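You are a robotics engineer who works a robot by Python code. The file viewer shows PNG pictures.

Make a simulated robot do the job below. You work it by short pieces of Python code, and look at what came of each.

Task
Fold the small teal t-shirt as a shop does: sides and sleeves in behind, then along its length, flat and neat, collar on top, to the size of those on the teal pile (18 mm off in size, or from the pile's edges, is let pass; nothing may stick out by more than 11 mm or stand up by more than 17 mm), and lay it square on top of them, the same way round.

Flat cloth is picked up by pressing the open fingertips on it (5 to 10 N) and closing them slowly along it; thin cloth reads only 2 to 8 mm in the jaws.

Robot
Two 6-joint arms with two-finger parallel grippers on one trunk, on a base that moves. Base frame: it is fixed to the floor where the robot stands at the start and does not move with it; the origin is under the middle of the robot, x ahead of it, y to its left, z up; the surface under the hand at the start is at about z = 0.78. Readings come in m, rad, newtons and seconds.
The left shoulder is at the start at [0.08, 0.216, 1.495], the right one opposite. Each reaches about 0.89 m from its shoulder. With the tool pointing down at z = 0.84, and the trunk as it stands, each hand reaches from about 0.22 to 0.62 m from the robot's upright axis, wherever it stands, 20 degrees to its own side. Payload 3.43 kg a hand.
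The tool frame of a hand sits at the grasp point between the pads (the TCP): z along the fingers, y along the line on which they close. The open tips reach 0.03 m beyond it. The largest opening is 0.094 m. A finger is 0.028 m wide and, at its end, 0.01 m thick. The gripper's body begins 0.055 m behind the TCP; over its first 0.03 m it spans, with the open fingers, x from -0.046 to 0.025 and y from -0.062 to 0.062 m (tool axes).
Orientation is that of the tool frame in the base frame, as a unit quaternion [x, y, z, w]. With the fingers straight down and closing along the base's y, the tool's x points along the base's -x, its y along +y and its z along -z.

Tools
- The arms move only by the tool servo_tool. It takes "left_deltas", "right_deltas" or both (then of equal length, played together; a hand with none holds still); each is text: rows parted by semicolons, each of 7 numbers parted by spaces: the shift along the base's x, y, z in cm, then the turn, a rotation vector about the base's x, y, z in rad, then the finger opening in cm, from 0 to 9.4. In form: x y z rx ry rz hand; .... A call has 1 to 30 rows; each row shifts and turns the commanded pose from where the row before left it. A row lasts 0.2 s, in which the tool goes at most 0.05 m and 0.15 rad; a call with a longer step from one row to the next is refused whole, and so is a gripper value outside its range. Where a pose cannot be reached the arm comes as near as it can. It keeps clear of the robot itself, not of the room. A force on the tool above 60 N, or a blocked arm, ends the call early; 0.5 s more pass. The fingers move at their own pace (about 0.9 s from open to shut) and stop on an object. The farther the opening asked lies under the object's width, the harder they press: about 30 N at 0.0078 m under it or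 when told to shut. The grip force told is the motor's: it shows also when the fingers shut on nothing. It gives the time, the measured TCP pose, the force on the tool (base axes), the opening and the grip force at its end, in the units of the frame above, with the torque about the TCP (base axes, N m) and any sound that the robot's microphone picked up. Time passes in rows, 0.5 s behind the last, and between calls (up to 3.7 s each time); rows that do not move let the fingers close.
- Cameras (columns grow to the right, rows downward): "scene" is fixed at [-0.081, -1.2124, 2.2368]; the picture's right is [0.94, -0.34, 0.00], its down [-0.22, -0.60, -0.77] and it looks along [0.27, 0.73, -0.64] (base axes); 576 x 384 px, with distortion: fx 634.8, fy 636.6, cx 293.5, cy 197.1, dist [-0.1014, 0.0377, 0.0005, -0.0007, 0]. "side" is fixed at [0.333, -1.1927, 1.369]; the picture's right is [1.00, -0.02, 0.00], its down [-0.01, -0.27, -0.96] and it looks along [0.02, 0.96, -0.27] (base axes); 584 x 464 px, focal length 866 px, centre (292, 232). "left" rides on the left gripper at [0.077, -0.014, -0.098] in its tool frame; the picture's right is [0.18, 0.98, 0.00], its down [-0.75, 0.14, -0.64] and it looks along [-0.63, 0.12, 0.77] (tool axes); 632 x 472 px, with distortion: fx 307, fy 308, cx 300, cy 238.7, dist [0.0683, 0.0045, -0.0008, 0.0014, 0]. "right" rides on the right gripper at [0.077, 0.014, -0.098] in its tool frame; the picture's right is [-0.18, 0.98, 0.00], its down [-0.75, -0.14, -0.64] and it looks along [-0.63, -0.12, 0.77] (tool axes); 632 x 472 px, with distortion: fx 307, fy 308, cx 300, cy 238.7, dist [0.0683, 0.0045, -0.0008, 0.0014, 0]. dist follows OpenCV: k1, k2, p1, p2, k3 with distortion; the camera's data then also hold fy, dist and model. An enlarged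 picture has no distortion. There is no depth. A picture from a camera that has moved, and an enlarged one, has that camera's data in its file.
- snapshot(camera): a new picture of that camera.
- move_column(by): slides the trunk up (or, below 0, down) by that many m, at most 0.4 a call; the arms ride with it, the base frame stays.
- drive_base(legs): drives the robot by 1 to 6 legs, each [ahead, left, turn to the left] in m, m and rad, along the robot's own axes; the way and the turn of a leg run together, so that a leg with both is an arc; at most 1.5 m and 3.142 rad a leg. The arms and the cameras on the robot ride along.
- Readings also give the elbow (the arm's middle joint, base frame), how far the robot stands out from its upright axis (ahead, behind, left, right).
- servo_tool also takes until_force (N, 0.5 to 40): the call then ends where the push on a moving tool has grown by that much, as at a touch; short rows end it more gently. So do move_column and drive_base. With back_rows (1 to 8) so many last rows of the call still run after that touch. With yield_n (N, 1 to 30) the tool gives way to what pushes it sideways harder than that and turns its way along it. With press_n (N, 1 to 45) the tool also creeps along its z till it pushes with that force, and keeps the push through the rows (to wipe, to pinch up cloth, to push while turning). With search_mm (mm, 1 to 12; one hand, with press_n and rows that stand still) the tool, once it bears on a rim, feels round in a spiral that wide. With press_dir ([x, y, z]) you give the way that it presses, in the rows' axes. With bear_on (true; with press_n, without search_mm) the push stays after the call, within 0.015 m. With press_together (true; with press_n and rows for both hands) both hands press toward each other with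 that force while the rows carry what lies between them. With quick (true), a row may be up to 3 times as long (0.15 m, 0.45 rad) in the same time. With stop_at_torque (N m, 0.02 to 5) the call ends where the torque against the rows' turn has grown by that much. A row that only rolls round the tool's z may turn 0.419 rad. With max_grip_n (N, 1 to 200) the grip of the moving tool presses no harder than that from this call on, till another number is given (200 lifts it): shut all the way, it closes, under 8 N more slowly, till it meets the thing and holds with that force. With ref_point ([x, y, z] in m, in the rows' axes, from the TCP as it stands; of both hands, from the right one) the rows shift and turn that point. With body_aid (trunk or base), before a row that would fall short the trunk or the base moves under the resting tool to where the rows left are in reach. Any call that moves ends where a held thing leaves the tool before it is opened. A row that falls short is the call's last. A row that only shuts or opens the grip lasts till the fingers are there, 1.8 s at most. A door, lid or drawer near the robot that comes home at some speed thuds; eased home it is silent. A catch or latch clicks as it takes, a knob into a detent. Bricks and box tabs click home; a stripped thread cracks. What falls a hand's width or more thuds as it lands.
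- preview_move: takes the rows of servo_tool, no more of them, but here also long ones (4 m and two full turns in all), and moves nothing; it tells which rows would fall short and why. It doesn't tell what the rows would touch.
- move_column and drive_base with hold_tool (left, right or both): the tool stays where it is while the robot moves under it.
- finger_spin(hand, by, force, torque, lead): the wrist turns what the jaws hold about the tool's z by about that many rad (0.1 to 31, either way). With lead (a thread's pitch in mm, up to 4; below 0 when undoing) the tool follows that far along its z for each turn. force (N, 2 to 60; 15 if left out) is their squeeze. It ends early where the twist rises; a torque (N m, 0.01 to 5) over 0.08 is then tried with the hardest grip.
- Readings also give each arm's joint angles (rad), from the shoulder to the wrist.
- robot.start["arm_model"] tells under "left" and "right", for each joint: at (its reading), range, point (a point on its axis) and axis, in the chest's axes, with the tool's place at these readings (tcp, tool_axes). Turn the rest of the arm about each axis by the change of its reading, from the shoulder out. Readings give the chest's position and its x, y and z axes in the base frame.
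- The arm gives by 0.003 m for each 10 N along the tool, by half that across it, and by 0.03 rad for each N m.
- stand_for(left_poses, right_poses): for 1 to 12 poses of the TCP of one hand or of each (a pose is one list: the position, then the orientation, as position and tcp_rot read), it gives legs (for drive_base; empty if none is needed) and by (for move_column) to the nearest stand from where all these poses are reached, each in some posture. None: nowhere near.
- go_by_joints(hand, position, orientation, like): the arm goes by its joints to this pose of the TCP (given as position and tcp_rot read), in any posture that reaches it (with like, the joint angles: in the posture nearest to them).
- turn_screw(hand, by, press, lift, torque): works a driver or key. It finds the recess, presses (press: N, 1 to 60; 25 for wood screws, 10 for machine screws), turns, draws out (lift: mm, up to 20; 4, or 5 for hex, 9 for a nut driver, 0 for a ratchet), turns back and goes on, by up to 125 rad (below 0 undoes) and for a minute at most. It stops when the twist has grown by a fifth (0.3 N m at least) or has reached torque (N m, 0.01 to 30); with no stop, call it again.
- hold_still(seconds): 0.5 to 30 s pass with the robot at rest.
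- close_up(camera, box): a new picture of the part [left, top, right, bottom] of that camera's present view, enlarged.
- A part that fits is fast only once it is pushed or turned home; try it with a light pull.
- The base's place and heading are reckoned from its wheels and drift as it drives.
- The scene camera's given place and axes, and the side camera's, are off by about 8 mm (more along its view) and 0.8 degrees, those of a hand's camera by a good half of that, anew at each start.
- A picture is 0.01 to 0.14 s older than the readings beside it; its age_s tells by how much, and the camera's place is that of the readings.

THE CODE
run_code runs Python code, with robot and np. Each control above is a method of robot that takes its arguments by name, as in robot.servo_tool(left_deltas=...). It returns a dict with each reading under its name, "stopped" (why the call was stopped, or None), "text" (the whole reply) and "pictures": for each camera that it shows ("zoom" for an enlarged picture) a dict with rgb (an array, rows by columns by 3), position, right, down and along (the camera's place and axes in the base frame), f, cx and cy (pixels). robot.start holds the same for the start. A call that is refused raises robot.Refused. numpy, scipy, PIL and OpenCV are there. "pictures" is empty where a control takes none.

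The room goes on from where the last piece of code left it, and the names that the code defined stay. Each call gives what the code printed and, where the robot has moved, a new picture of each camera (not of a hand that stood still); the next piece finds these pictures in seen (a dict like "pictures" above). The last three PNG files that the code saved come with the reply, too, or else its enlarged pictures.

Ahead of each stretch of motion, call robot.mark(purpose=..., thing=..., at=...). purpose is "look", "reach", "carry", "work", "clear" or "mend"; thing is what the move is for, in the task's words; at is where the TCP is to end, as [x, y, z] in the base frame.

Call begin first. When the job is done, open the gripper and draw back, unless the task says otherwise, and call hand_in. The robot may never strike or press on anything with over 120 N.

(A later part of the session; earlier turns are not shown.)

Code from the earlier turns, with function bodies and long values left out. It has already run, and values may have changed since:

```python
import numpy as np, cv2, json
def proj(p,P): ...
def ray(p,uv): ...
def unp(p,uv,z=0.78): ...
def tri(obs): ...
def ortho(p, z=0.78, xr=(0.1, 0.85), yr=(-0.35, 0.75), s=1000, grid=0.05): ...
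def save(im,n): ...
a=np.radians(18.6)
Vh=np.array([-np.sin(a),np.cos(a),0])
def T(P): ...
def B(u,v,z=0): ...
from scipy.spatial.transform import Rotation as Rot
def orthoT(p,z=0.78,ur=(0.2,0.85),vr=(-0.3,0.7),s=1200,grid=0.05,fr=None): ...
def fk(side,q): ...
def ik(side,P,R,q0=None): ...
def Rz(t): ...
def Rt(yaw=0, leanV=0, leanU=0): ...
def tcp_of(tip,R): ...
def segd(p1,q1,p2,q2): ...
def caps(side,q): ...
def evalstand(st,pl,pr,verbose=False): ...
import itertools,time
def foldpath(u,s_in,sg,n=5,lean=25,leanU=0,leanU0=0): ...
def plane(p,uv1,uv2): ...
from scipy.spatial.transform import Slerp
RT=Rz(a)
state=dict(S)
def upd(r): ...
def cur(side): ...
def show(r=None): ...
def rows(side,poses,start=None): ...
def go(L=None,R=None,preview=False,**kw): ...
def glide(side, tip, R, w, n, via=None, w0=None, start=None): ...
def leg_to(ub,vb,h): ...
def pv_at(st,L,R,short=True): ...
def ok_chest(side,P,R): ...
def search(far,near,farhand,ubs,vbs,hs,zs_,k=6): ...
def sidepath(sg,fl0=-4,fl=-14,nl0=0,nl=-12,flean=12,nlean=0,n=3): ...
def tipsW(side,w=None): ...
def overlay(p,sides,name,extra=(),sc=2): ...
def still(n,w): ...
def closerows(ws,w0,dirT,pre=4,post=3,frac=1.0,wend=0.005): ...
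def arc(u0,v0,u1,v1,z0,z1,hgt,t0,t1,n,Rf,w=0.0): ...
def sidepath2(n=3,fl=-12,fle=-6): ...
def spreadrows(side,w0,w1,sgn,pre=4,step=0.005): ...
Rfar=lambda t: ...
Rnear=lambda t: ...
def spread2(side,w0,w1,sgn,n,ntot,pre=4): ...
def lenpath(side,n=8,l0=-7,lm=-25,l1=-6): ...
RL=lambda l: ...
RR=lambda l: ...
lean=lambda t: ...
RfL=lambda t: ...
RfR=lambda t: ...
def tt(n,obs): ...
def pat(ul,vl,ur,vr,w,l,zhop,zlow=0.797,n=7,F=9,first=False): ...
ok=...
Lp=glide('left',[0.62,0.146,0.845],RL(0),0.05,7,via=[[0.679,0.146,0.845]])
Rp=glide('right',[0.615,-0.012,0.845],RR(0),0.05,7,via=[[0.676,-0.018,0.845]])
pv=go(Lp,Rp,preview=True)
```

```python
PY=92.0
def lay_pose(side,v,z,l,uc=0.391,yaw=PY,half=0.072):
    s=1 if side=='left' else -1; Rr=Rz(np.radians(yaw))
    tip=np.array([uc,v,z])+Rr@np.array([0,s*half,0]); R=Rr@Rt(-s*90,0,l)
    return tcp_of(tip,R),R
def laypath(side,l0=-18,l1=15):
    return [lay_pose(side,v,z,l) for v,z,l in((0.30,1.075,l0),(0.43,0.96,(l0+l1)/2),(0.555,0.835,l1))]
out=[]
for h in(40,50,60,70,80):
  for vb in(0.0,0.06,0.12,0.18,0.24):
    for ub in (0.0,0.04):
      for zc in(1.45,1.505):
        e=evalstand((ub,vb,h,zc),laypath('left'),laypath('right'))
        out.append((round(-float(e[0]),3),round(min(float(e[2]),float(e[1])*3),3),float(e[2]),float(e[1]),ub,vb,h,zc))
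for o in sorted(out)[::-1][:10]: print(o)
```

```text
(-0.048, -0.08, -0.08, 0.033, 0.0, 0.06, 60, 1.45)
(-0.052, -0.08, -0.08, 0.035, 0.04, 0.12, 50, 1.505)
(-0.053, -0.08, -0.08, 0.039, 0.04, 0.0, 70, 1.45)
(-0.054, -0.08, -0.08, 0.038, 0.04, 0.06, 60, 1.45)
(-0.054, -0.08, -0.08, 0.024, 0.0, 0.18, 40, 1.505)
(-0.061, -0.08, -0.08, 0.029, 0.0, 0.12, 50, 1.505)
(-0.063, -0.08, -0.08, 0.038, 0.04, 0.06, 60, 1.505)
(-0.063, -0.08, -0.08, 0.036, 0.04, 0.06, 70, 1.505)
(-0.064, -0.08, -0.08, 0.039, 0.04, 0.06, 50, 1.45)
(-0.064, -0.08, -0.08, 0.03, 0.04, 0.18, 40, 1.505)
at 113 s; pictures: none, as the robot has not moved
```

```python
print(evalstand((0.04,0.12,50,1.505),laypath('left'),laypath('right'),True))
def two(ub,vb,h,l0,l1,z1,lm=-5):
    A=[(0.31,1.06,l0),(0.37,1.01,l0*0.8),(0.43,0.955,lm)]; Bq=[(0.43,0.955,lm),(0.555,0.835,l1)]
    e1=evalstand((ub,vb,h,1.505),[lay_pose('left',*p) for p in A],[lay_pose('right',*p) for p in A])
    e2=evalstand((ub,vb,h,z1),[lay_pose('left',*p) for p in Bq],[lay_pose('right',*p) for p in Bq])
    return max(e1[0],e2[0]),min(e1[1],e2[1]),min(e1[2],e2[2]),e1[0],e2[0]
out=[]
for h in(45,55,65,75):
  for vb in(0.10,0.16,0.22,0.28):
    for l0 in (-20,0):
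      for z1 in(1.40,1.505):
        e=two(0.03,vb,h,l0,15,z1)
        out.append((round(-float(e[0]),3),float(e[2]),float(e[1]),float(e[3]),float(e[4]),vb,h,l0,z1))
for o in sorted(out)[::-1][:12]: print(o)
```

```text
[-0.99  0.14  0.    1.97 -0.23 -2.01  0.02] [ 0.14 -0.09  0.    2.3   0.26 -1.98 -2.31] 0.054 0.0484
[-0.62  0.15  0.    1.68 -0.03 -1.82 -0.22] [-0.2   0.23  0.    1.57  0.01 -1.77 -2.1 ] 0.035 0.0484
[-0.23  0.48  0.    0.75  0.22 -1.39 -0.67] [-0.35  0.82  0.    0.22 -0.1  -1.11 -1.91] 0.047 0.0524
(0.0524, np.float64(0.035), np.float64(-0.08))
(-0.028, -0.08, 0.028, 0.0284, 0.0115, 0.1, 55, 0, 1.4)
(-0.029, 0.0, 0.025, 0.029, 0.0103, 0.1, 65, 0, 1.4)
(-0.029, 0.0, 0.021, 0.0289, 0.0161, 0.16, 55, 0, 1.4)
(-0.029, -0.08, 0.024, 0.0287, 0.0226, 0.16, 45, 0, 1.4)
(-0.029, -0.08, 0.021, 0.0289, 0.0205, 0.16, 55, 0, 1.505)
(-0.03, -0.08, 0.025, 0.029, 0.0302, 0.1, 65, 0, 1.505)
(-0.036, 0.0, 0.014, 0.0356, 0.0253, 0.22, 45, 0, 1.4)
(-0.036, -0.08, 0.014, 0.0356, 0.0118, 0.22, 45, 0, 1.505)
(-0.037, -0.08, 0.031, 0.0254, 0.0369, 0.1, 45, 0, 1.4)
(-0.037, -0.08, 0.025, 0.0252, 0.0369, 0.1, 45, -20, 1.4)
(-0.039, -0.08, 0.023, 0.0387, 0.0115, 0.1, 55, -20, 1.4)
(-0.044, -0.08, 0.024, 0.0287, 0.0441, 0.16, 45, 0, 1.505)
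at 113 s; pictures: none, as the robot has not moved
```

```python
def lay_pose(side,v,z,l,lu=0,uc=0.391,yaw=PY,half=0.072):
    s=1 if side=='left' else -1; Rr=Rz(np.radians(yaw))
    tip=np.array([uc,v,z])+Rr@np.array([0,s*half,0]); R=Rr@Rt(-s*90,-lu,l)   # lu>0: body toward +U
    return tcp_of(tip,R),R
print(lay_pose('left',0.3,1,0,-10)[1][:,2],lay_pose('left',0.3,1,10,0)[1][:,2])
def ev(st,ps): return evalstand(st,[lay_pose('left',*p) for p in ps],[lay_pose('right',*p) for p in ps])
out=[]; t0=time.time()
for ub in(-0.09,-0.03,0.03):
 for h in(35,45,55,65):
  for vb in(0.04,0.10,0.16,0.22):
    b1=max(((lambda e:(round(-e[0],3),float(e[2]),float(e[1]),l0,lu))(ev((ub,vb,h,1.508),[(0.315,1.055,l0,lu)])) for l0 in(-10,10,25) for lu in(0,-10)))
    b2=max(((lambda e:(round(-e[0],3),float(e[2]),float(e[1]),z1))(ev((ub,vb,h,z1),[(0.555,0.835,15,0)])) for z1 in(1.32,1.41,1.508)))
    out.append((min(b1[0],b2[0]),min(b1[1],b2[1]),ub,vb,h,b1,b2))
for o in sorted(out)[::-1][:12]: print(o)
print(time.time()-t0)
```

```text
[ 0.1735  0.0061 -0.9848] [ 0.0061 -0.1735 -0.9848]
(-0.0, 0.02, 0.03, 0.04, 65, (-0.0, 0.02, 0.027, -10, -10), (-0.0, 0.1, 0.046, 1.32))
(-0.002, -0.08, -0.03, 0.1, 55, (-0.002, 0.0, 0.008, -10, 0), (-0.002, -0.08, 0.041, 1.32))
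(-0.005, 0.0, 0.03, 0.1, 55, (-0.005, 0.0, 0.026, -10, -10), (-0.0, 0.05, 0.044, 1.32))
(-0.005, -0.08, -0.09, 0.22, 35, (-0.001, 0.0, -0.018, -10, -10), (-0.005, -0.08, 0.031, 1.32))
(-0.007, 0.0, -0.09, 0.22, 45, (-0.007, 0.0, -0.021, 10, -10), (-0.0, 0.14, 0.025, 1.32))
(-0.009, 0.0, -0.09, 0.16, 55, (-0.009, 0.0, -0.016, 10, -10), (-0.0, 0.25, 0.03, 1.32))
(-0.01, 0.0, -0.03, 0.16, 45, (-0.01, 0.0, 0.01, -10, -10), (-0.0, 0.05, 0.037, 1.32))
(-0.012, -0.08, -0.09, 0.16, 45, (-0.0, 0.01, -0.011, -10, 0), (-0.012, -0.08, 0.033, 1.32))
(-0.013, -0.08, 0.03, 0.1, 45, (-0.0, 0.04, 0.025, -10, -10), (-0.013, -0.08, 0.046, 1.32))
(-0.013, -0.08, -0.03, 0.04, 65, (-0.001, 0.0, 0.016, -10, -10), (-0.013, -0.08, 0.05, 1.32))
(-0.014, 0.0, -0.03, 0.22, 35, (-0.014, 0.0, -0.011, 10, -10), (-0.004, 0.0, 0.035, 1.32))
(-0.015, 0.0, -0.03, 0.22, 45, (-0.015, 0.0, -0.016, 10, -10), (-0.0, 0.3, 0.036, 1.41))
14.379308938980103
at 113 s; pictures: none, as the robot has not moved
```

```python
for st in((0.035,0.05,63,1.508),(0.03,0.04,65,1.508),(0.03,0.07,58,1.508)):
    ps=[(0.315,1.055,-10,-10),(0.37,1.005,-5,-8),(0.42,0.96,0,-5)]
    print(st,ev(st,ps),pv_at(st,[lay_pose('left',*p) for p in ps],[lay_pose('right',*p) for p in ps]))
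    st_=st[:3]+(1.33,); ps=[(0.46,0.92,3,-5),(0.555,0.835,15,0)]
    print(st_,ev(st_,ps),pv_at(st_,[lay_pose('left',*p) for p in ps],[lay_pose('right',*p) for p in ps]))
YA=2.0
def fold_pose(side,w,edge,zout=0.7812):
    # inner finger's inner tip edge at 'edge', outer finger's outer corner at zout
    phi=np.degrees(np.arcsin((edge[2]-zout)/(w+0.010))); R=(RL if side=='left' else RR)(-phi)
    fwd=R[:,1]*(1 if side=='left' else -1)
    return np.array(edge)-fwd*w/2,R,phi
EL=[0.567,0.142,0.7885]; ER=[0.562,-0.002,0.7885]
tl,Rl,_=fold_pose('left',0.04,EL); tr,Rr_,ph=fold_pose('right',0.04,ER); print(tl,tr,ph)
robot.mark(purpose='reach',thing='fold of the folded teal t-shirt',at=list(B(0.545,0.142,0.815)))
Lp=glide('left',tl+[0,0,0.005],Rl,0.04,8,via=[[tl[0],tl[1],0.845]]); Rp=glide('right',tr+[0,0,0.005],Rr_,0.04,8,via=[[tr[0],tr[1],0.845]])
pv=go(Lp,Rp,preview=True)
if 'every row' in pv['text']:
    r=go(Lp,Rp)
    r=upd(robot.servo_tool(left_deltas=still(5,0.04),right_deltas=still(5,0.04),press_n=7)); show(r)
    zq=robot.close_up(camera='side',box=[340,285,440,360])['pictures']['zoom']
    zl=robot.close_up(camera='left',box=[200,80,420,244])['pictures']['zoom']
    zr=robot.close_up(camera='right',box=[190,90,410,254])['pictures']['zoom']
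```

```text
(0.035, 0.05, 63, 1.508) (0.0, np.float64(0.027), np.float64(0.02)) every row is in reach
(0.035, 0.05, 63, 1.33) (0.0247, np.float64(0.039), np.float64(0.0)) left hand would fall short: row 1 (row 1: joint 5 at its end (1 is at the shoulder); short by 0.038 m and 0.122 rad; another postu
(0.03, 0.04, 65, 1.508) (0.0, np.float64(0.027), np.float64(0.02)) every row is in reach
(0.03, 0.04, 65, 1.33) (0.0235, np.float64(0.037), np.float64(-0.08)) left hand would fall short: row 1 (row 1: joint 5 at its end (1 is at the shoulder); short by 0.011 m and 0.035 rad; another postu
(0.03, 0.07, 58, 1.508) (0.0, np.float64(0.025), np.float64(0.02)) every row is in reach
(0.03, 0.07, 58, 1.33) (0.0234, np.float64(0.041), np.float64(-0.08)) left hand would fall short: row 1, 2 (row 1: joint 5 at its end (1 is at the shoulder); short by 0.052 m and 0.227 rad; another po
[0.5472 0.1413 0.7856] [ 0.5422 -0.0027  0.7856] 8.395191256670694
every row is in reach
stopped: None
left tip [0.548  0.1412 0.7905] z [ 0.148  0.005 -0.989] y [0.989 0.031 0.148] F [-0.1  1.   1.4] w 0.04 g 0.5
right tip [ 0.5426 -0.0025  0.7904] z [ 0.141  0.011 -0.99 ] y [-0.989 -0.038 -0.142] F [ 0.8 -0.7 -0.2] w 0.0404 g 0.6
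base [0.0238, 0.0824, 0.392] chest [0.0247, 0.0818, 1.3247] t 115.2
stopped: None
left tip [0.5479 0.1409 0.786 ] z [ 0.15   0.002 -0.989] y [0.988 0.032 0.15 ] F [0.5 1.3 3.5] w 0.04 g 0.1
right tip [ 0.5428 -0.0024  0.7857] z [ 0.146  0.012 -0.989] y [-0.989 -0.038 -0.146] F [-0.8 -0.6  5.7] w 0.0404 g 0.4
base [0.0238, 0.0824, 0.392] chest [0.0238, 0.0814, 1.3247] t 116.5
at 117 s; pictures: scene, right, left, side, 342_zoom.png, 343_zoom.png, 344_zoom.png
```

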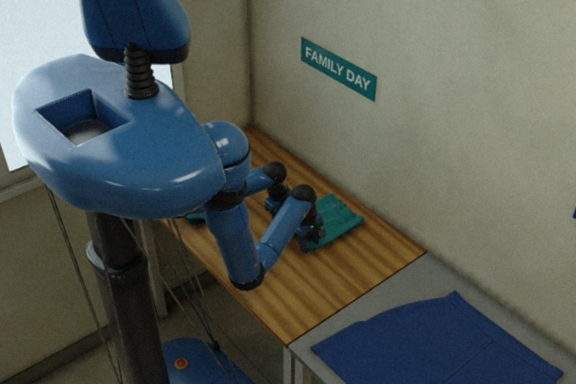

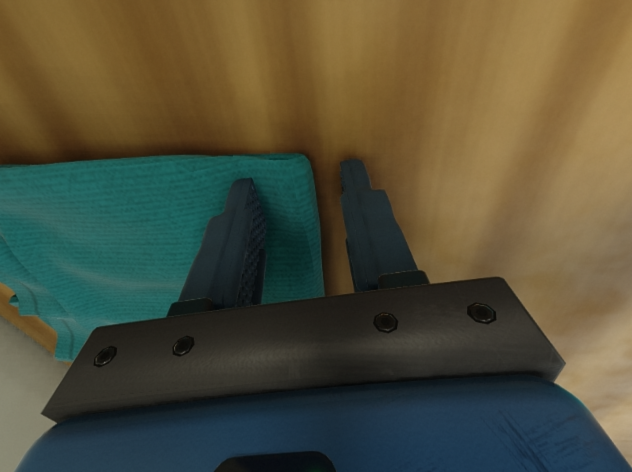

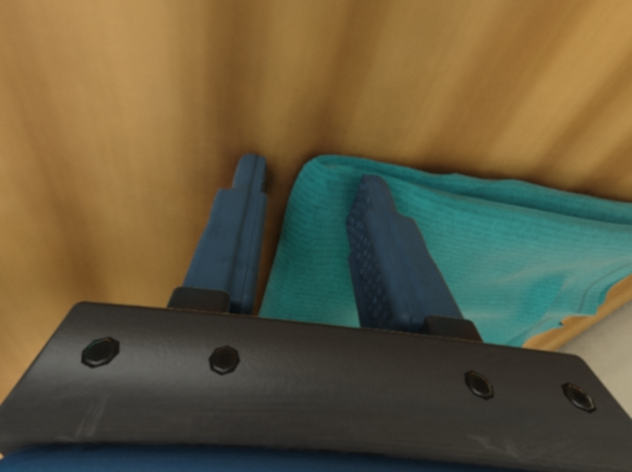

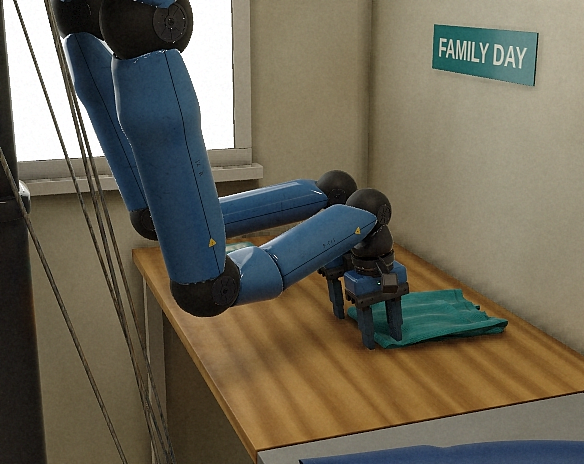

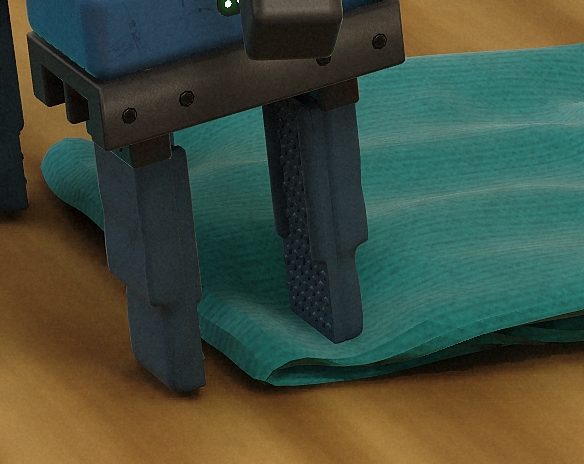

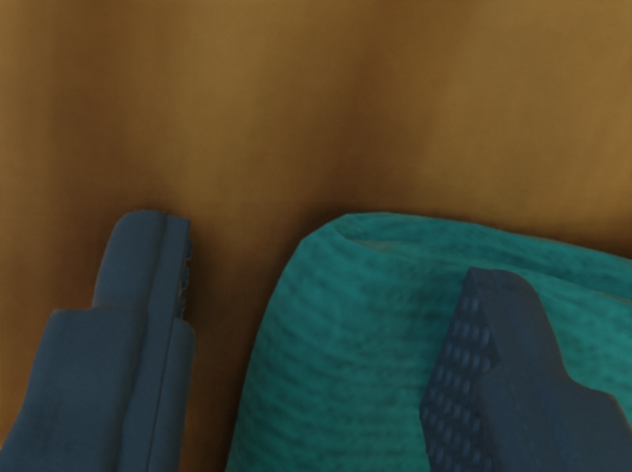

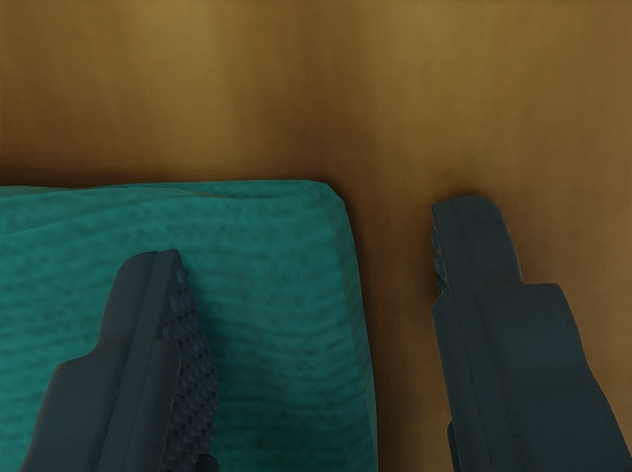

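```python
def scoop(side):
    p,R=cur(side); fwd=R[:,1]*(1 if side=='left' else -1); edge=p+0.03*R[:,2]+fwd*0.02
    zout=(edge-fwd*0.05)[2]; out=[(p,R,0.04)]*2
    for w in(0.036,0.032,0.028,0.024,0.020,0.016,0.012,0.008):
        tip,Rn,phi=fold_pose(side,max(w,0.009),edge,zout); out.append((tcp_of(tip,Rn),Rn,w))
    out+=[(out[-1][0],out[-1][1],0.0)]*3
    print(side,edge,zout,phi); return out
robot.mark(purpose='reach',thing='fold of the folded teal t-shirt',at=list(B(0.552,0.142,0.815)))
Lp,Rp=scoop('left'),scoop('right')
pv=go(Lp,Rp,preview=True)
if 'every row' in pv['text']:
    r=go(Lp,Rp,press_n=7)
    zq=robot.close_up(camera='side',box=[340,285,440,360])['pictures']['zoom']
    zl=robot.close_up(camera='left',box=[200,80,420,244])['pictures']['zoom']
    zr=robot.close_up(camera='right',box=[190,90,410,254])['pictures']['zoom']
```

```text
left [0.5677 0.1415 0.789 ] 0.7815404645568441 23.24351655503609
right [ 0.5626 -0.0017  0.7886] 0.7813423742850798 22.592572787744853
every row is in reach
stopped: None
left tip [0.5633 0.1414 0.7878] z [ 0.402  0.015 -0.915] y [0.915 0.034 0.402] F [-0.7 -2.   6.4] w 0.006 g 20.9
right tip [ 0.5583 -0.0014  0.7877] z [ 0.388  0.009 -0.922] y [-0.921 -0.026 -0.388] F [-1.8 -2.3  6.5] w 0.008 g 22.6
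base [0.0238, 0.0824, 0.392] chest [0.0227, 0.0811, 1.3247] t 119.7
at 120 s; pictures: scene, right, left, side, 348_zoom.png, 349_zoom.png, 350_zoom.png
```

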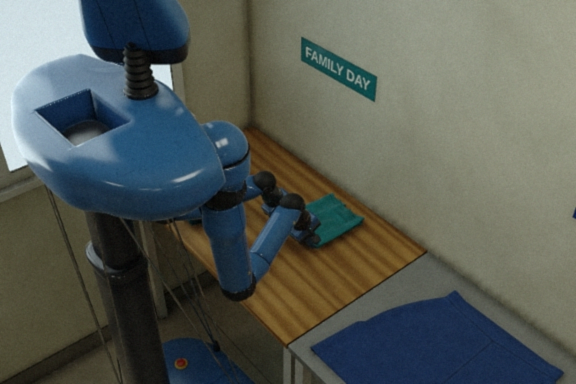

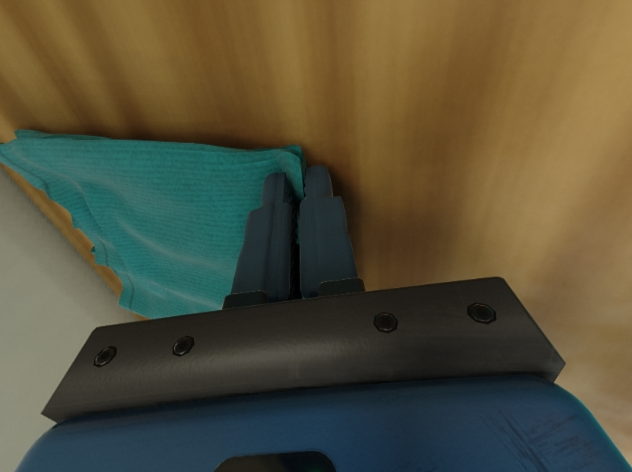

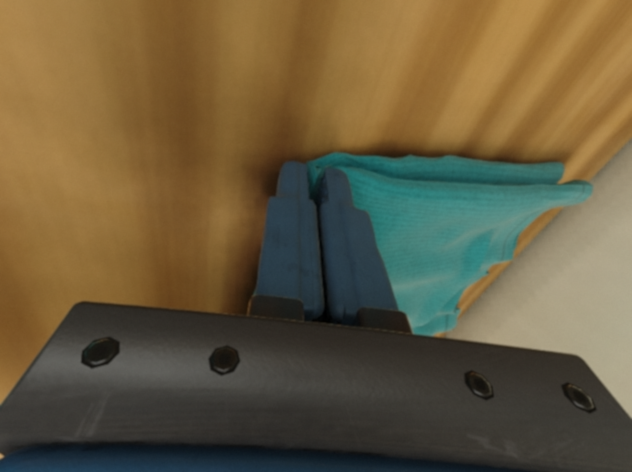

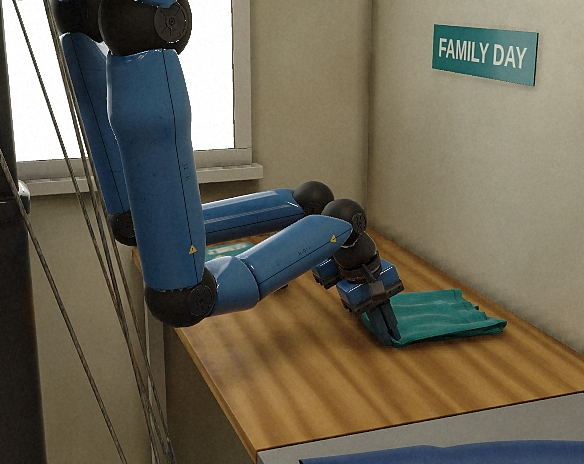

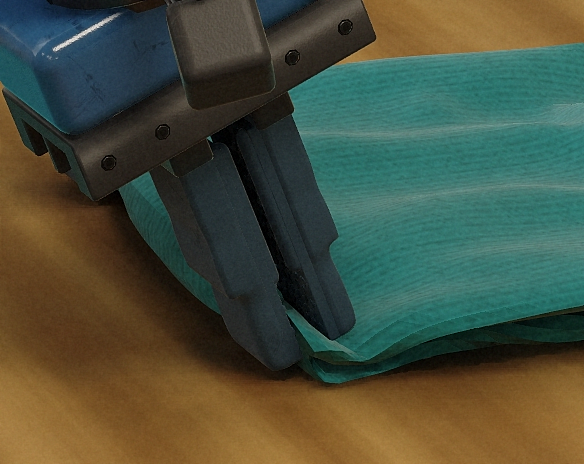

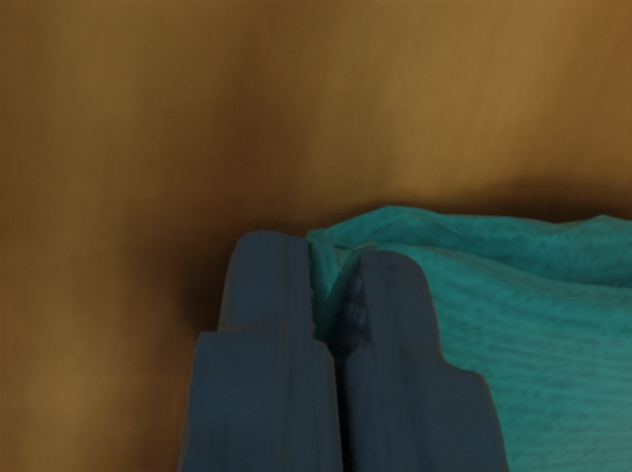

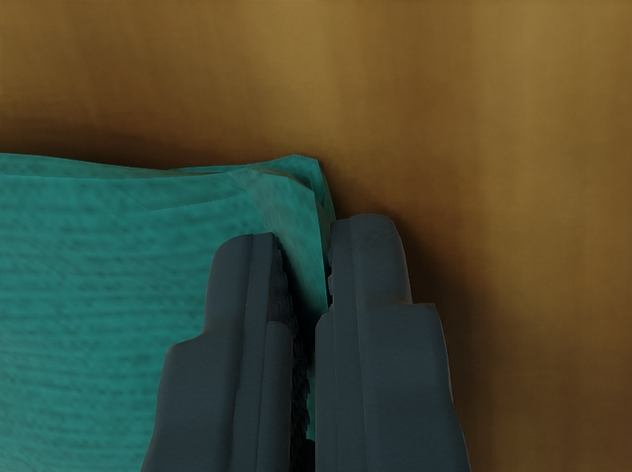

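```python
robot.mark(purpose='carry',thing='folded teal t-shirt',at=list(B(0.32,0.555,0.865)))
r=upd(robot.move_column(by=0.18)); show(r)
zq=robot.close_up(camera='side',box=[300,170,530,380])['pictures']['zoom']
```

```text
stopped: None
left tip [0.5643 0.1412 0.9635] z [ 0.395  0.019 -0.919] y [0.918 0.035 0.395] F [ 1.1  0.4 -0.4] w 0.0052 g 18.7
right tip [ 0.5593 -0.0015  0.963 ] z [ 0.382  0.008 -0.924] y [-0.924 -0.027 -0.382] F [-0.5 -2.9 -1.1] w 0.0064 g 18.8
base [0.0238, 0.0824, 0.392] chest [0.0247, 0.0817, 1.5045] t 122.7
at 123 s; pictures: scene, right, left, side, 353_zoom.png
```

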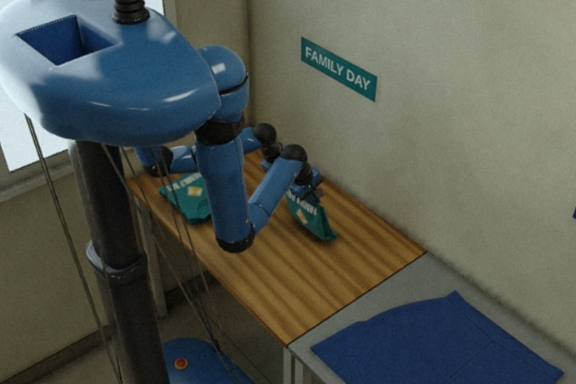

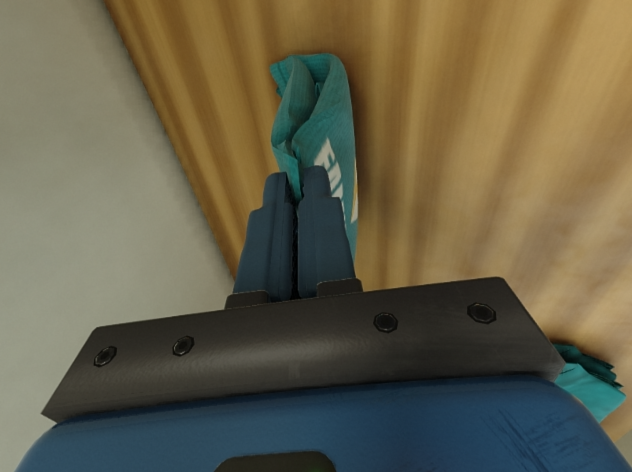

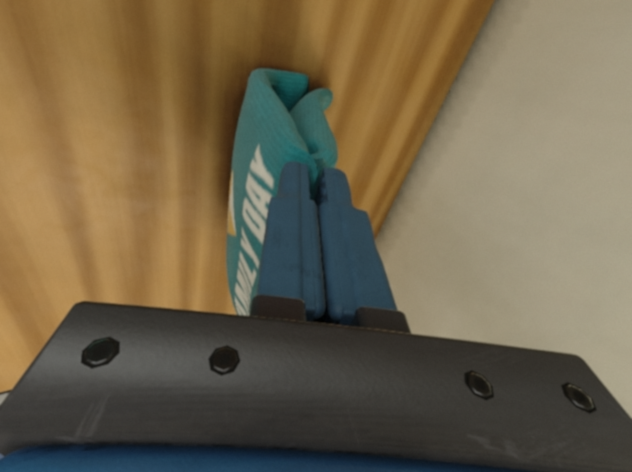

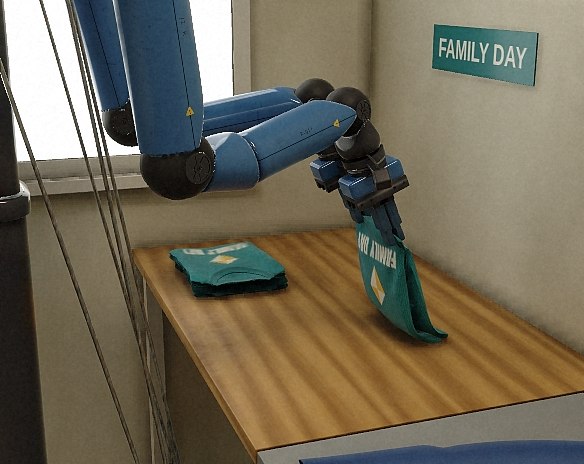

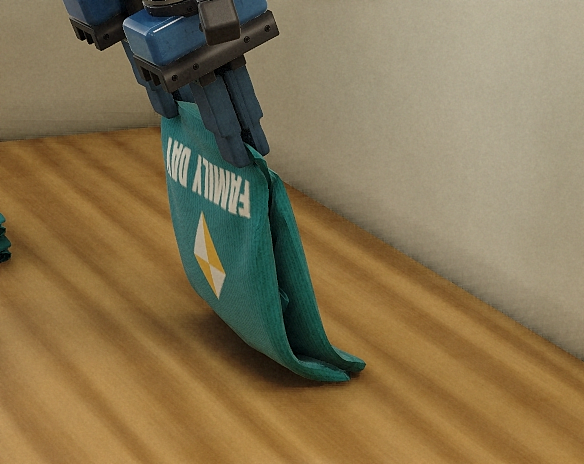

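```python
st4=(0.035,0.05,63)
x,y,th=state['robot x, y, heading']; o0=T([x,y,0]); Rm=Rz(th-a-np.radians(st4[2]))
def back(p): return Rm@(p[0]-np.array([st4[0],st4[1],0]))+o0, Rm@p[1]
def pair_path(c1,Rc1,n,via=None):
    # move both hands as one rigid pair; each tool slerps to its own end orientation
    (pl,Rl),(pr,Rr)=cur('left'),cur('right'); tl=pl+0.03*Rl[:,2]; tr=pr+0.03*Rr[:,2]
    (ql,Ql),(qr,Qr)=c1,Rc1; el=ql+0.03*Ql[:,2]; er=qr+0.03*Qr[:,2]
    C=np.array([(tl+tr)/2]+list(via or [])+[(el+er)/2]); d0=(tl-tr)/2; d1=(el-er)/2
    a0=np.arctan2(d0[1],d0[0]); da=(np.arctan2(d1[1],d1[0])-a0+np.pi)%(2*np.pi)-np.pi
    sl=Slerp([0,1],Rot.from_matrix([Rl,Ql])); sr=Slerp([0,1],Rot.from_matrix([Rr,Qr])); L=[];R=[]
    for i in range(1,n+1):
        t=i/n; t=min(1,0.3*t+0.7*(3*t*t-2*t**3)); Q=C.copy()
        while len(Q)>1: Q=(1-t)*Q[:-1]+t*Q[1:]
        m=(1-t)*np.linalg.norm(d0[:2])+t*np.linalg.norm(d1[:2]); d=np.array([m*np.cos(a0+da*t),m*np.sin(a0+da*t),(1-t)*d0[2]+t*d1[2]])
        A_,B_=sl(t).as_matrix(),sr(t).as_matrix(); L.append((tcp_of(Q[0]+d,A_),A_,0.0)); R.append((tcp_of(Q[0]-d,B_),B_,0.0))
    return L,R
ps=(0.312,1.055,-12,-11)
Lp,Rp=pair_path(back(lay_pose('left',*ps,half=0.0714)),back(lay_pose('right',*ps,half=0.0714)),16,via=[[0.58,0.06,1.06]])
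print(Lp[-1][0],Rp[-1][0])
pv=go(Lp,Rp,preview=True)
if 'every row' in pv['text']:
    r=go(Lp,Rp)
    zq=robot.close_up(camera='side',box=[250,120,530,380])['pictures']['zoom']
```

```text
[ 0.4093 -0.0394  1.0838] [ 0.4868 -0.1594  1.0838]
every row is in reach
stopped: None
left tip [ 0.4183 -0.0397  1.0557] z [ 0.275 -0.041 -0.96 ] y [0.803 0.559 0.206] F [ 0.1  1.2 -0.1] w 0.0052 g 18.2
right tip [ 0.4943 -0.1607  1.0551] z [ 0.274 -0.039 -0.961] y [-0.801 -0.563 -0.205] F [-2.6 -2.1 -1.4] w 0.0064 g 18.7
base [0.0238, 0.0824, 0.392] chest [0.0245, 0.0813, 1.5045] t 126.6
at 127 s; pictures: scene, right, left, side, 357_zoom.png
```

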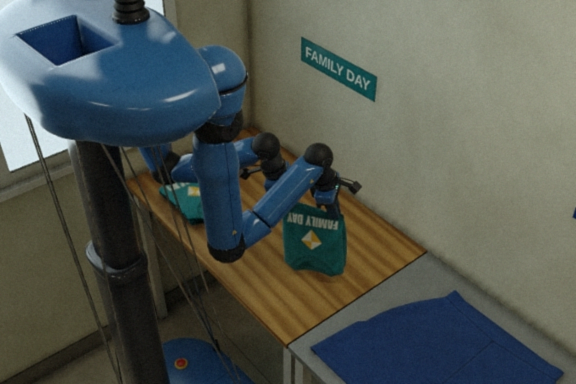

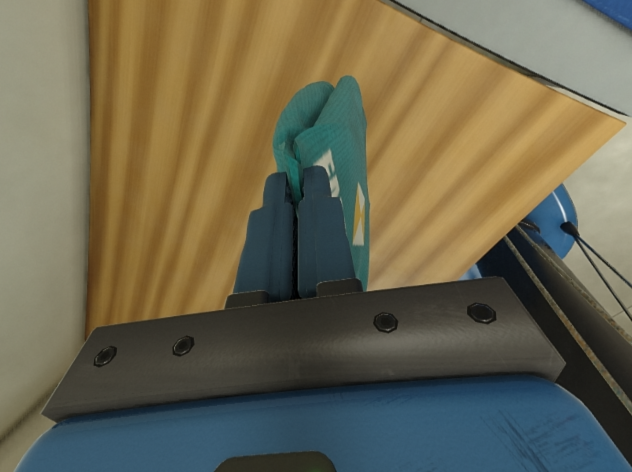

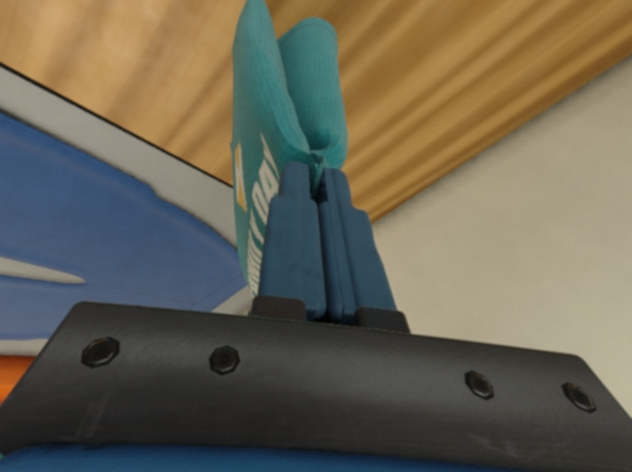

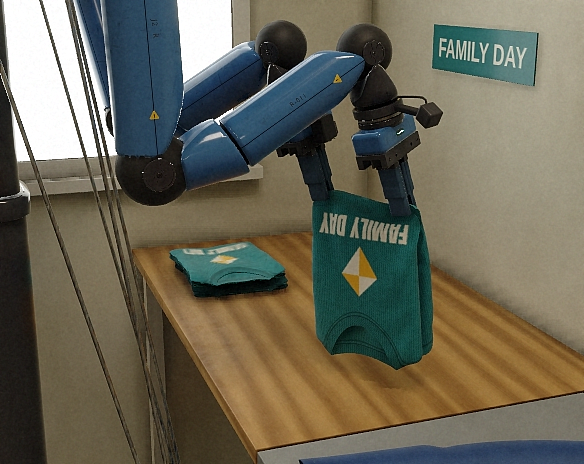

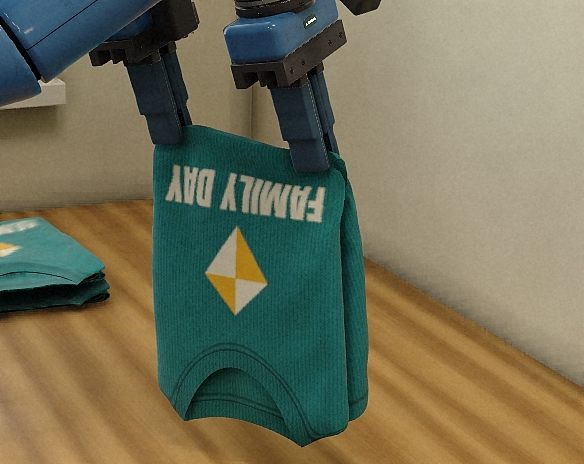

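```python
P14=dict(seen)
(pl,Rl),(pr,Rr)=cur('left'),cur('right'); tl=RT@(pl+0.03*Rl[:,2]); tr=RT@(pr+0.03*Rr[:,2])
e=(tl-tr); e/=np.linalg.norm(e); nrm=np.cross(e,[0,0,1]); print(T(nrm))
for off in(-0.02,0,0.02):
  for n_,uv in(('tipL',(184,421)),('tipR',(303,447)),('shL',(160,388)),('shR',(347,427)),('hemR',(352,421)),('topL',(195,125))):
    d=ray(zq,uv); t=((tl+off*nrm-zq['position'])@nrm)/(d@nrm); X=zq['position']+t*d
    print(off,n_,'along',round((X-(tl+tr)/2)@e,4),'z',round(X[2],4))
zsc=robot.close_up(camera='scene',box=[255,180,375,290])['pictures']['zoom']
print(leg_to(*st4))
```

```text
[ 0.8466  0.5323 -0.    ]
-0.02 tipL along 0.0417 z 0.8073
-0.02 tipR along -0.08 z 0.8174
-0.02 shL along 0.0683 z 0.8318
-0.02 shR along -0.1204 z 0.8467
-0.02 hemR along -0.1247 z 0.8532
-0.02 topL along 0.0356 z 1.0761
0 tipL along 0.0558 z 0.7964
0 tipR along -0.0683 z 0.8066
0 shL along 0.083 z 0.8213
0 shR along -0.1094 z 0.8365
0 hemR along -0.1138 z 0.8431
0 topL along 0.0496 z 1.0704
0.02 tipL along 0.07 z 0.7854
0.02 tipR along -0.0565 z 0.7959
0.02 shL along 0.0976 z 0.8108
0.02 shR along -0.0984 z 0.8264
0.02 hemR along -0.1029 z 0.8331
0.02 topL along 0.0636 z 1.0647
[-0.023892697610758167, -0.00992300730891372, 1.0321886696273728]
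at 128 s; pictures: 359_zoom.png
```

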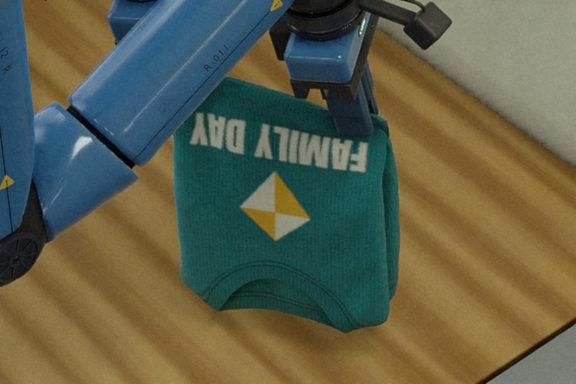

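```python
for ps in((0.312,1.068,-12,-11),(0.312,1.068,-14,-14),(0.312,1.072,-16,-15),(0.32,1.068,-14,-12)):
    print(ps,ev(st4+(1.5045,),[ps]),pv_at(st4+(1.5045,),[lay_pose('left',*ps)],[lay_pose('right',*ps)]))
for zc in(1.5045,1.45,1.40,1.36,1.33):
    s=''
    for ps in((0.36,1.025,-10,-11),(0.40,0.99,-6,-8),(0.44,0.95,0,-6),(0.48,0.91,5,-4),(0.52,0.87,10,-2),(0.555,0.835,15,0),(0.555,0.835,8,-4),(0.575,0.835,8,-4)):
        e=ev(st4+(zc,),[ps]); s+=' %.3f/%.2f'%(e[0],e[2])
    print(zc,s)
```

```text
(0.312, 1.068, -12, -11) (0.0025, np.float64(0.029), np.float64(0.0)) left hand would fall short: row 1 (row 1: the arm would meet the robot's body; short by 0.005 m and 0.0 rad; no clear posture reac
(0.312, 1.068, -14, -14) (0.0075, np.float64(0.034), np.float64(0.0)) left hand would fall short: row 1 (row 1: the arm would meet the robot's body; short by 0.012 m and 0.07 rad; no clear posture rea
(0.312, 1.072, -16, -15) (0.0129, np.float64(0.038), np.float64(0.0)) left hand would fall short: row 1 (row 1: the arm would meet the robot's body; short by 0.016 m and 0.105 rad; no clear posture re
(0.32, 1.068, -14, -12) (0.0023, np.float64(0.03), np.float64(0.0)) every row is in reach
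1.5045  0.000/0.13 0.000/0.25 0.000/0.31 0.000/0.44 0.012/-0.08 0.062/-0.08 0.042/-0.08 0.053/-0.08
1.45  0.000/0.04 0.000/0.09 0.000/0.15 0.000/0.26 0.000/0.32 0.039/-0.08 0.018/-0.08 0.030/-0.08
1.4  0.020/0.00 0.012/0.00 0.000/0.00 0.000/0.11 0.000/0.29 0.020/-0.08 0.000/0.08 0.011/-0.08
1.36  0.041/0.00 0.033/0.00 0.022/0.00 0.000/0.00 0.000/0.16 0.007/-0.08 0.000/0.35 0.000/0.12
1.33  0.056/0.00 0.049/0.00 0.038/0.00 0.018/0.00 0.000/0.07 0.000/0.07 0.000/0.25 0.000/0.29
at 128 s; pictures: scene, side
```

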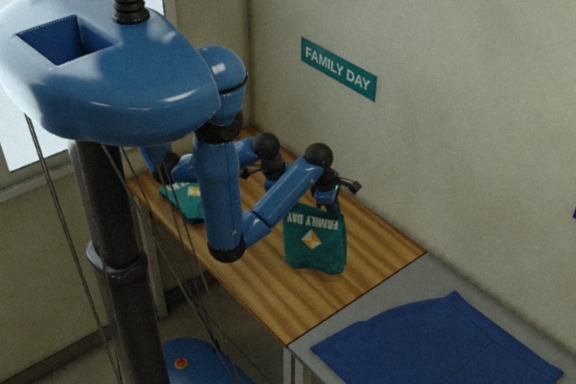

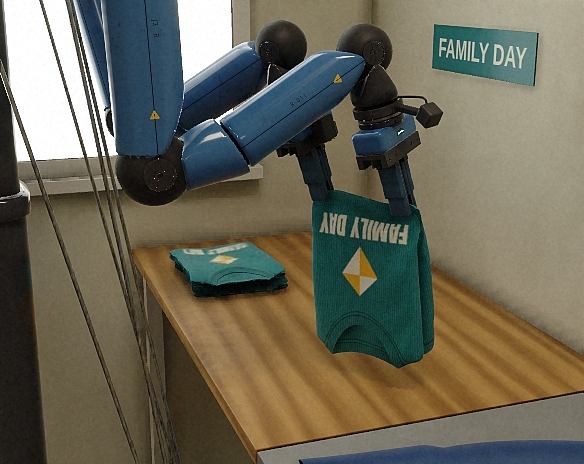

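```python
st4=(0.035,0.045,63)
r=upd(robot.drive_base(legs=[leg_to(*st4)],until_force=20)); show(r)
zq=robot.close_up(camera='side',box=[130,130,370,330])['pictures']['zoom']
overlay(zq,['left','right'],'o1.png',sc=2)
```

```text
stopped: None
left tip [0.3211 0.3031 1.0556] z [ 0.179  0.212 -0.961] y [-0.058  0.977  0.205] F [ 0.7  0.1 -1.4] w 0.0044 g 29.8
right tip [0.4643 0.3047 1.0551] z [ 0.176  0.213 -0.961] y [ 0.061 -0.977 -0.205] F [-0.4 -1.4  0.4] w 0.0064 g 18.4
base [0.0186, 0.0562, 1.412] chest [0.0199, 0.0543, 1.5045] t 136.4
at 137 s; pictures: scene, right, left, side, o1.png
```

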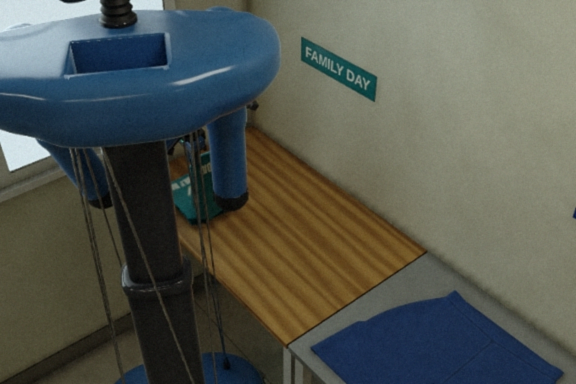

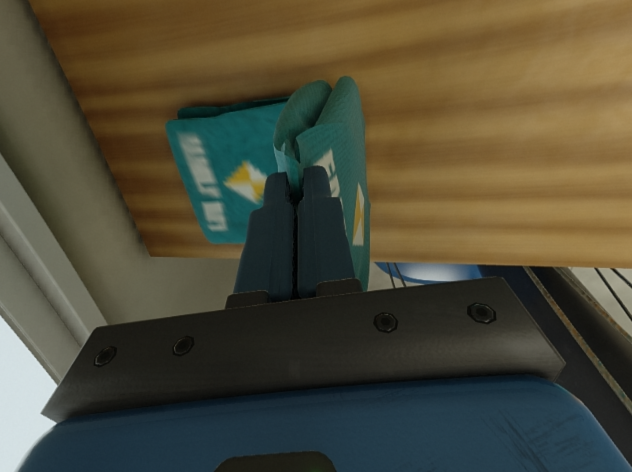

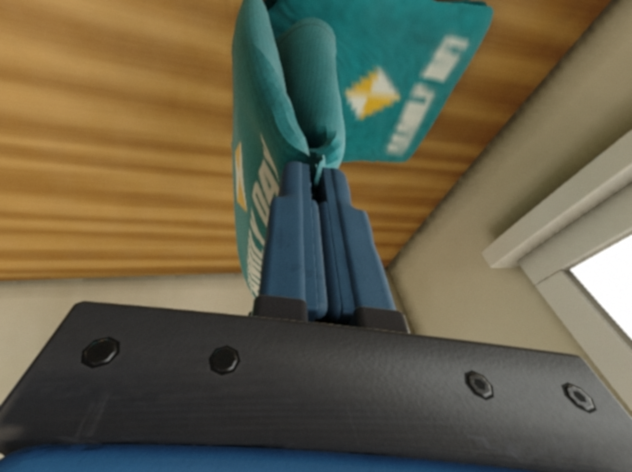

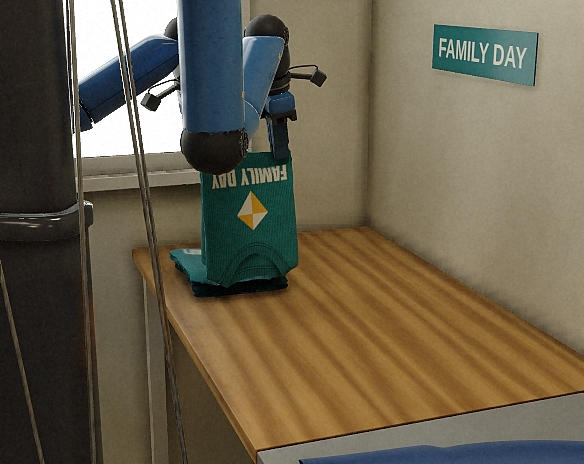

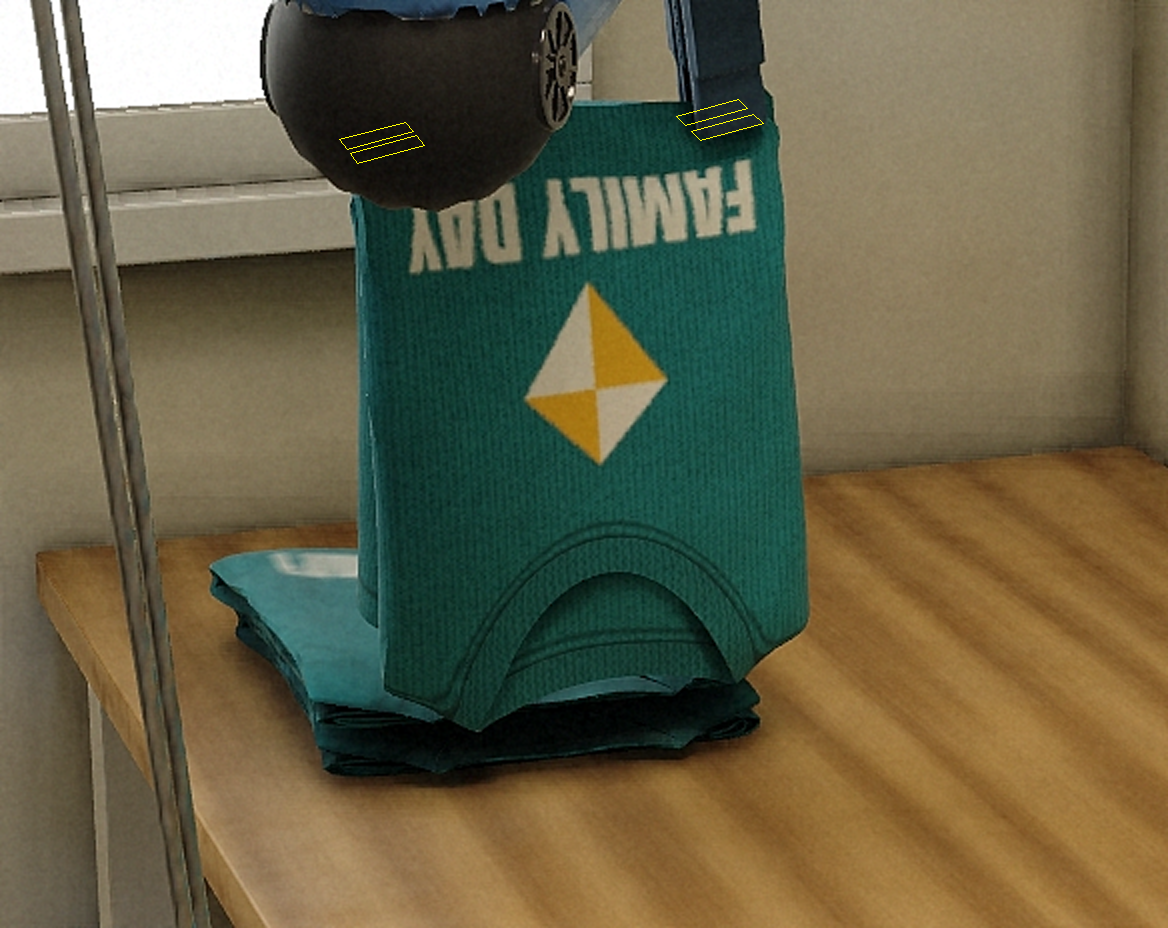

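```python
P15=dict(seen)
zl=robot.close_up(camera='left',box=[220,0,500,209])['pictures']['zoom']
zr=robot.close_up(camera='right',box=[140,50,420,259])['pictures']['zoom']
save(np.hstack([orthoT(zl,z=0.812,ur=(0.22,0.54),vr=(0.24,0.62),s=2000,grid=0.02),orthoT(zr,z=0.812,ur=(0.22,0.54),vr=(0.24,0.62),s=2000,grid=0.02)]),'o1.png'); save(zl['rgb'],'o2.png'); save(zr['rgb'],'o3.png')
print('table corner',T(unp(P15['right'],(150,256),0.78)),T(unp(P15['left'],(386,268),0.78)),'edge',T(unp(P15['right'],(620,269),0.78)))
```

```text
table corner [0.2319 0.6991 0.78  ] [0.8233 0.7065 0.78  ] edge [ 0.2388 -0.0069  0.78  ]
at 137 s; pictures: o1.png, o2.png, o3.png
```

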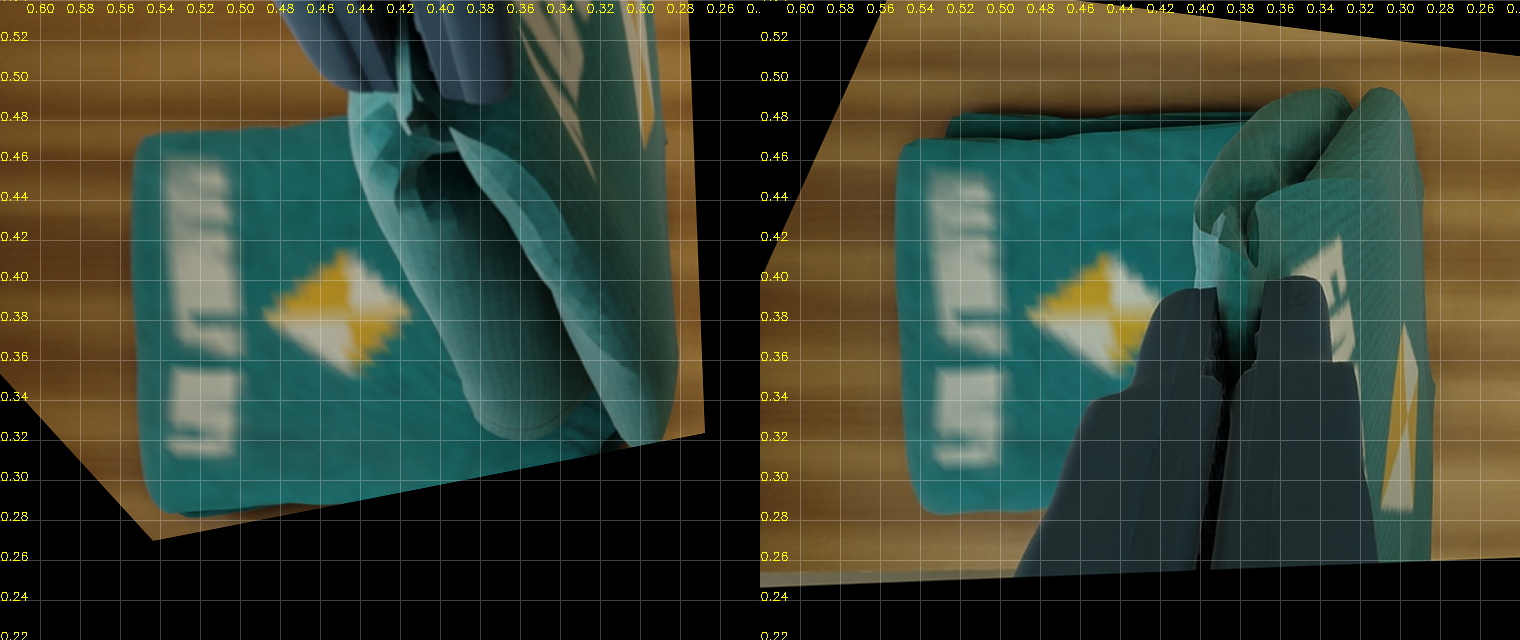

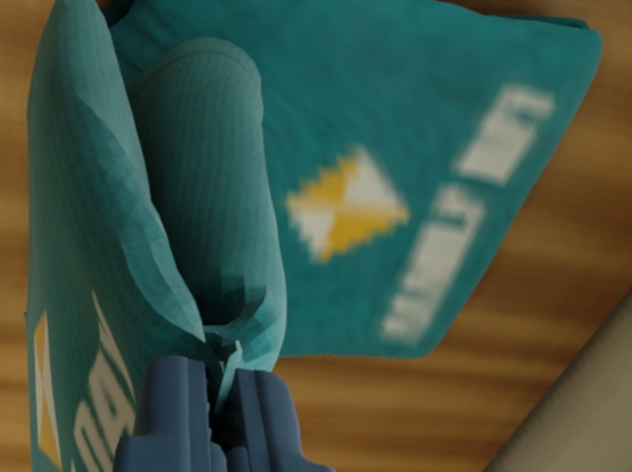

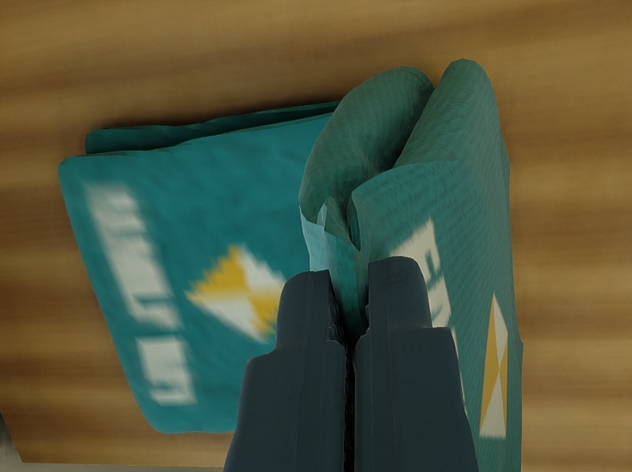

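```python
def onV(p,uv,v):
    d=ray(p,uv); t=(v-p['position']@Vh)/(d@Vh); return T(p['position']+t*d)
for v in(0.285,0.30):
    print(v,[(n_,onV(zq,np.array(uv)/2,v)) for n_,uv in(('shL',(385,690)),('shR',(806,630)),('tipL',(478,730)),('tipR',(737,683)),('diamond',(595,388)))])
print('hem L',onV(zq,np.array((358,612))/2,0.34))
print('pile sh near',onV(zq,np.array((310,700))/2,0.337),'far',onV(zq,np.array((756,692))/2,0.342))
tt('diamond',[(zq,(297.5,194)),(P15['left'],(238,178))])
tt('diamond r',[(zq,(297.5,194)),(P15['right'],(358,218))])
```

```text
0.285 [('shL', array([0.3119, 0.285 , 0.8311])), ('shR', array([0.4958, 0.285 , 0.8365])), ('tipL', array([0.351, 0.285, 0.809])), ('tipR', array([0.4647, 0.285 , 0.8164])), ('diamond', array([0.4036, 0.285 , 0.9509]))]
0.3 [('shL', array([0.3156, 0.3   , 0.8258])), ('shR', array([0.5013, 0.3   , 0.8313])), ('tipL', array([0.3551, 0.3   , 0.8035])), ('tipR', array([0.47  , 0.3   , 0.8109])), ('diamond', array([0.4082, 0.3   , 0.9468]))]
hem L [0.3148 0.34   0.8476]
pile sh near [0.2923 0.337  0.8121] far [0.4934 0.342  0.7904]
diamond [0.4041 0.2842 0.9518] [0.001 0.001]
diamond r [0.4011 0.2855 0.9523] [0.0029 0.0029]
at 137 s; pictures: none, as the robot has not moved
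```

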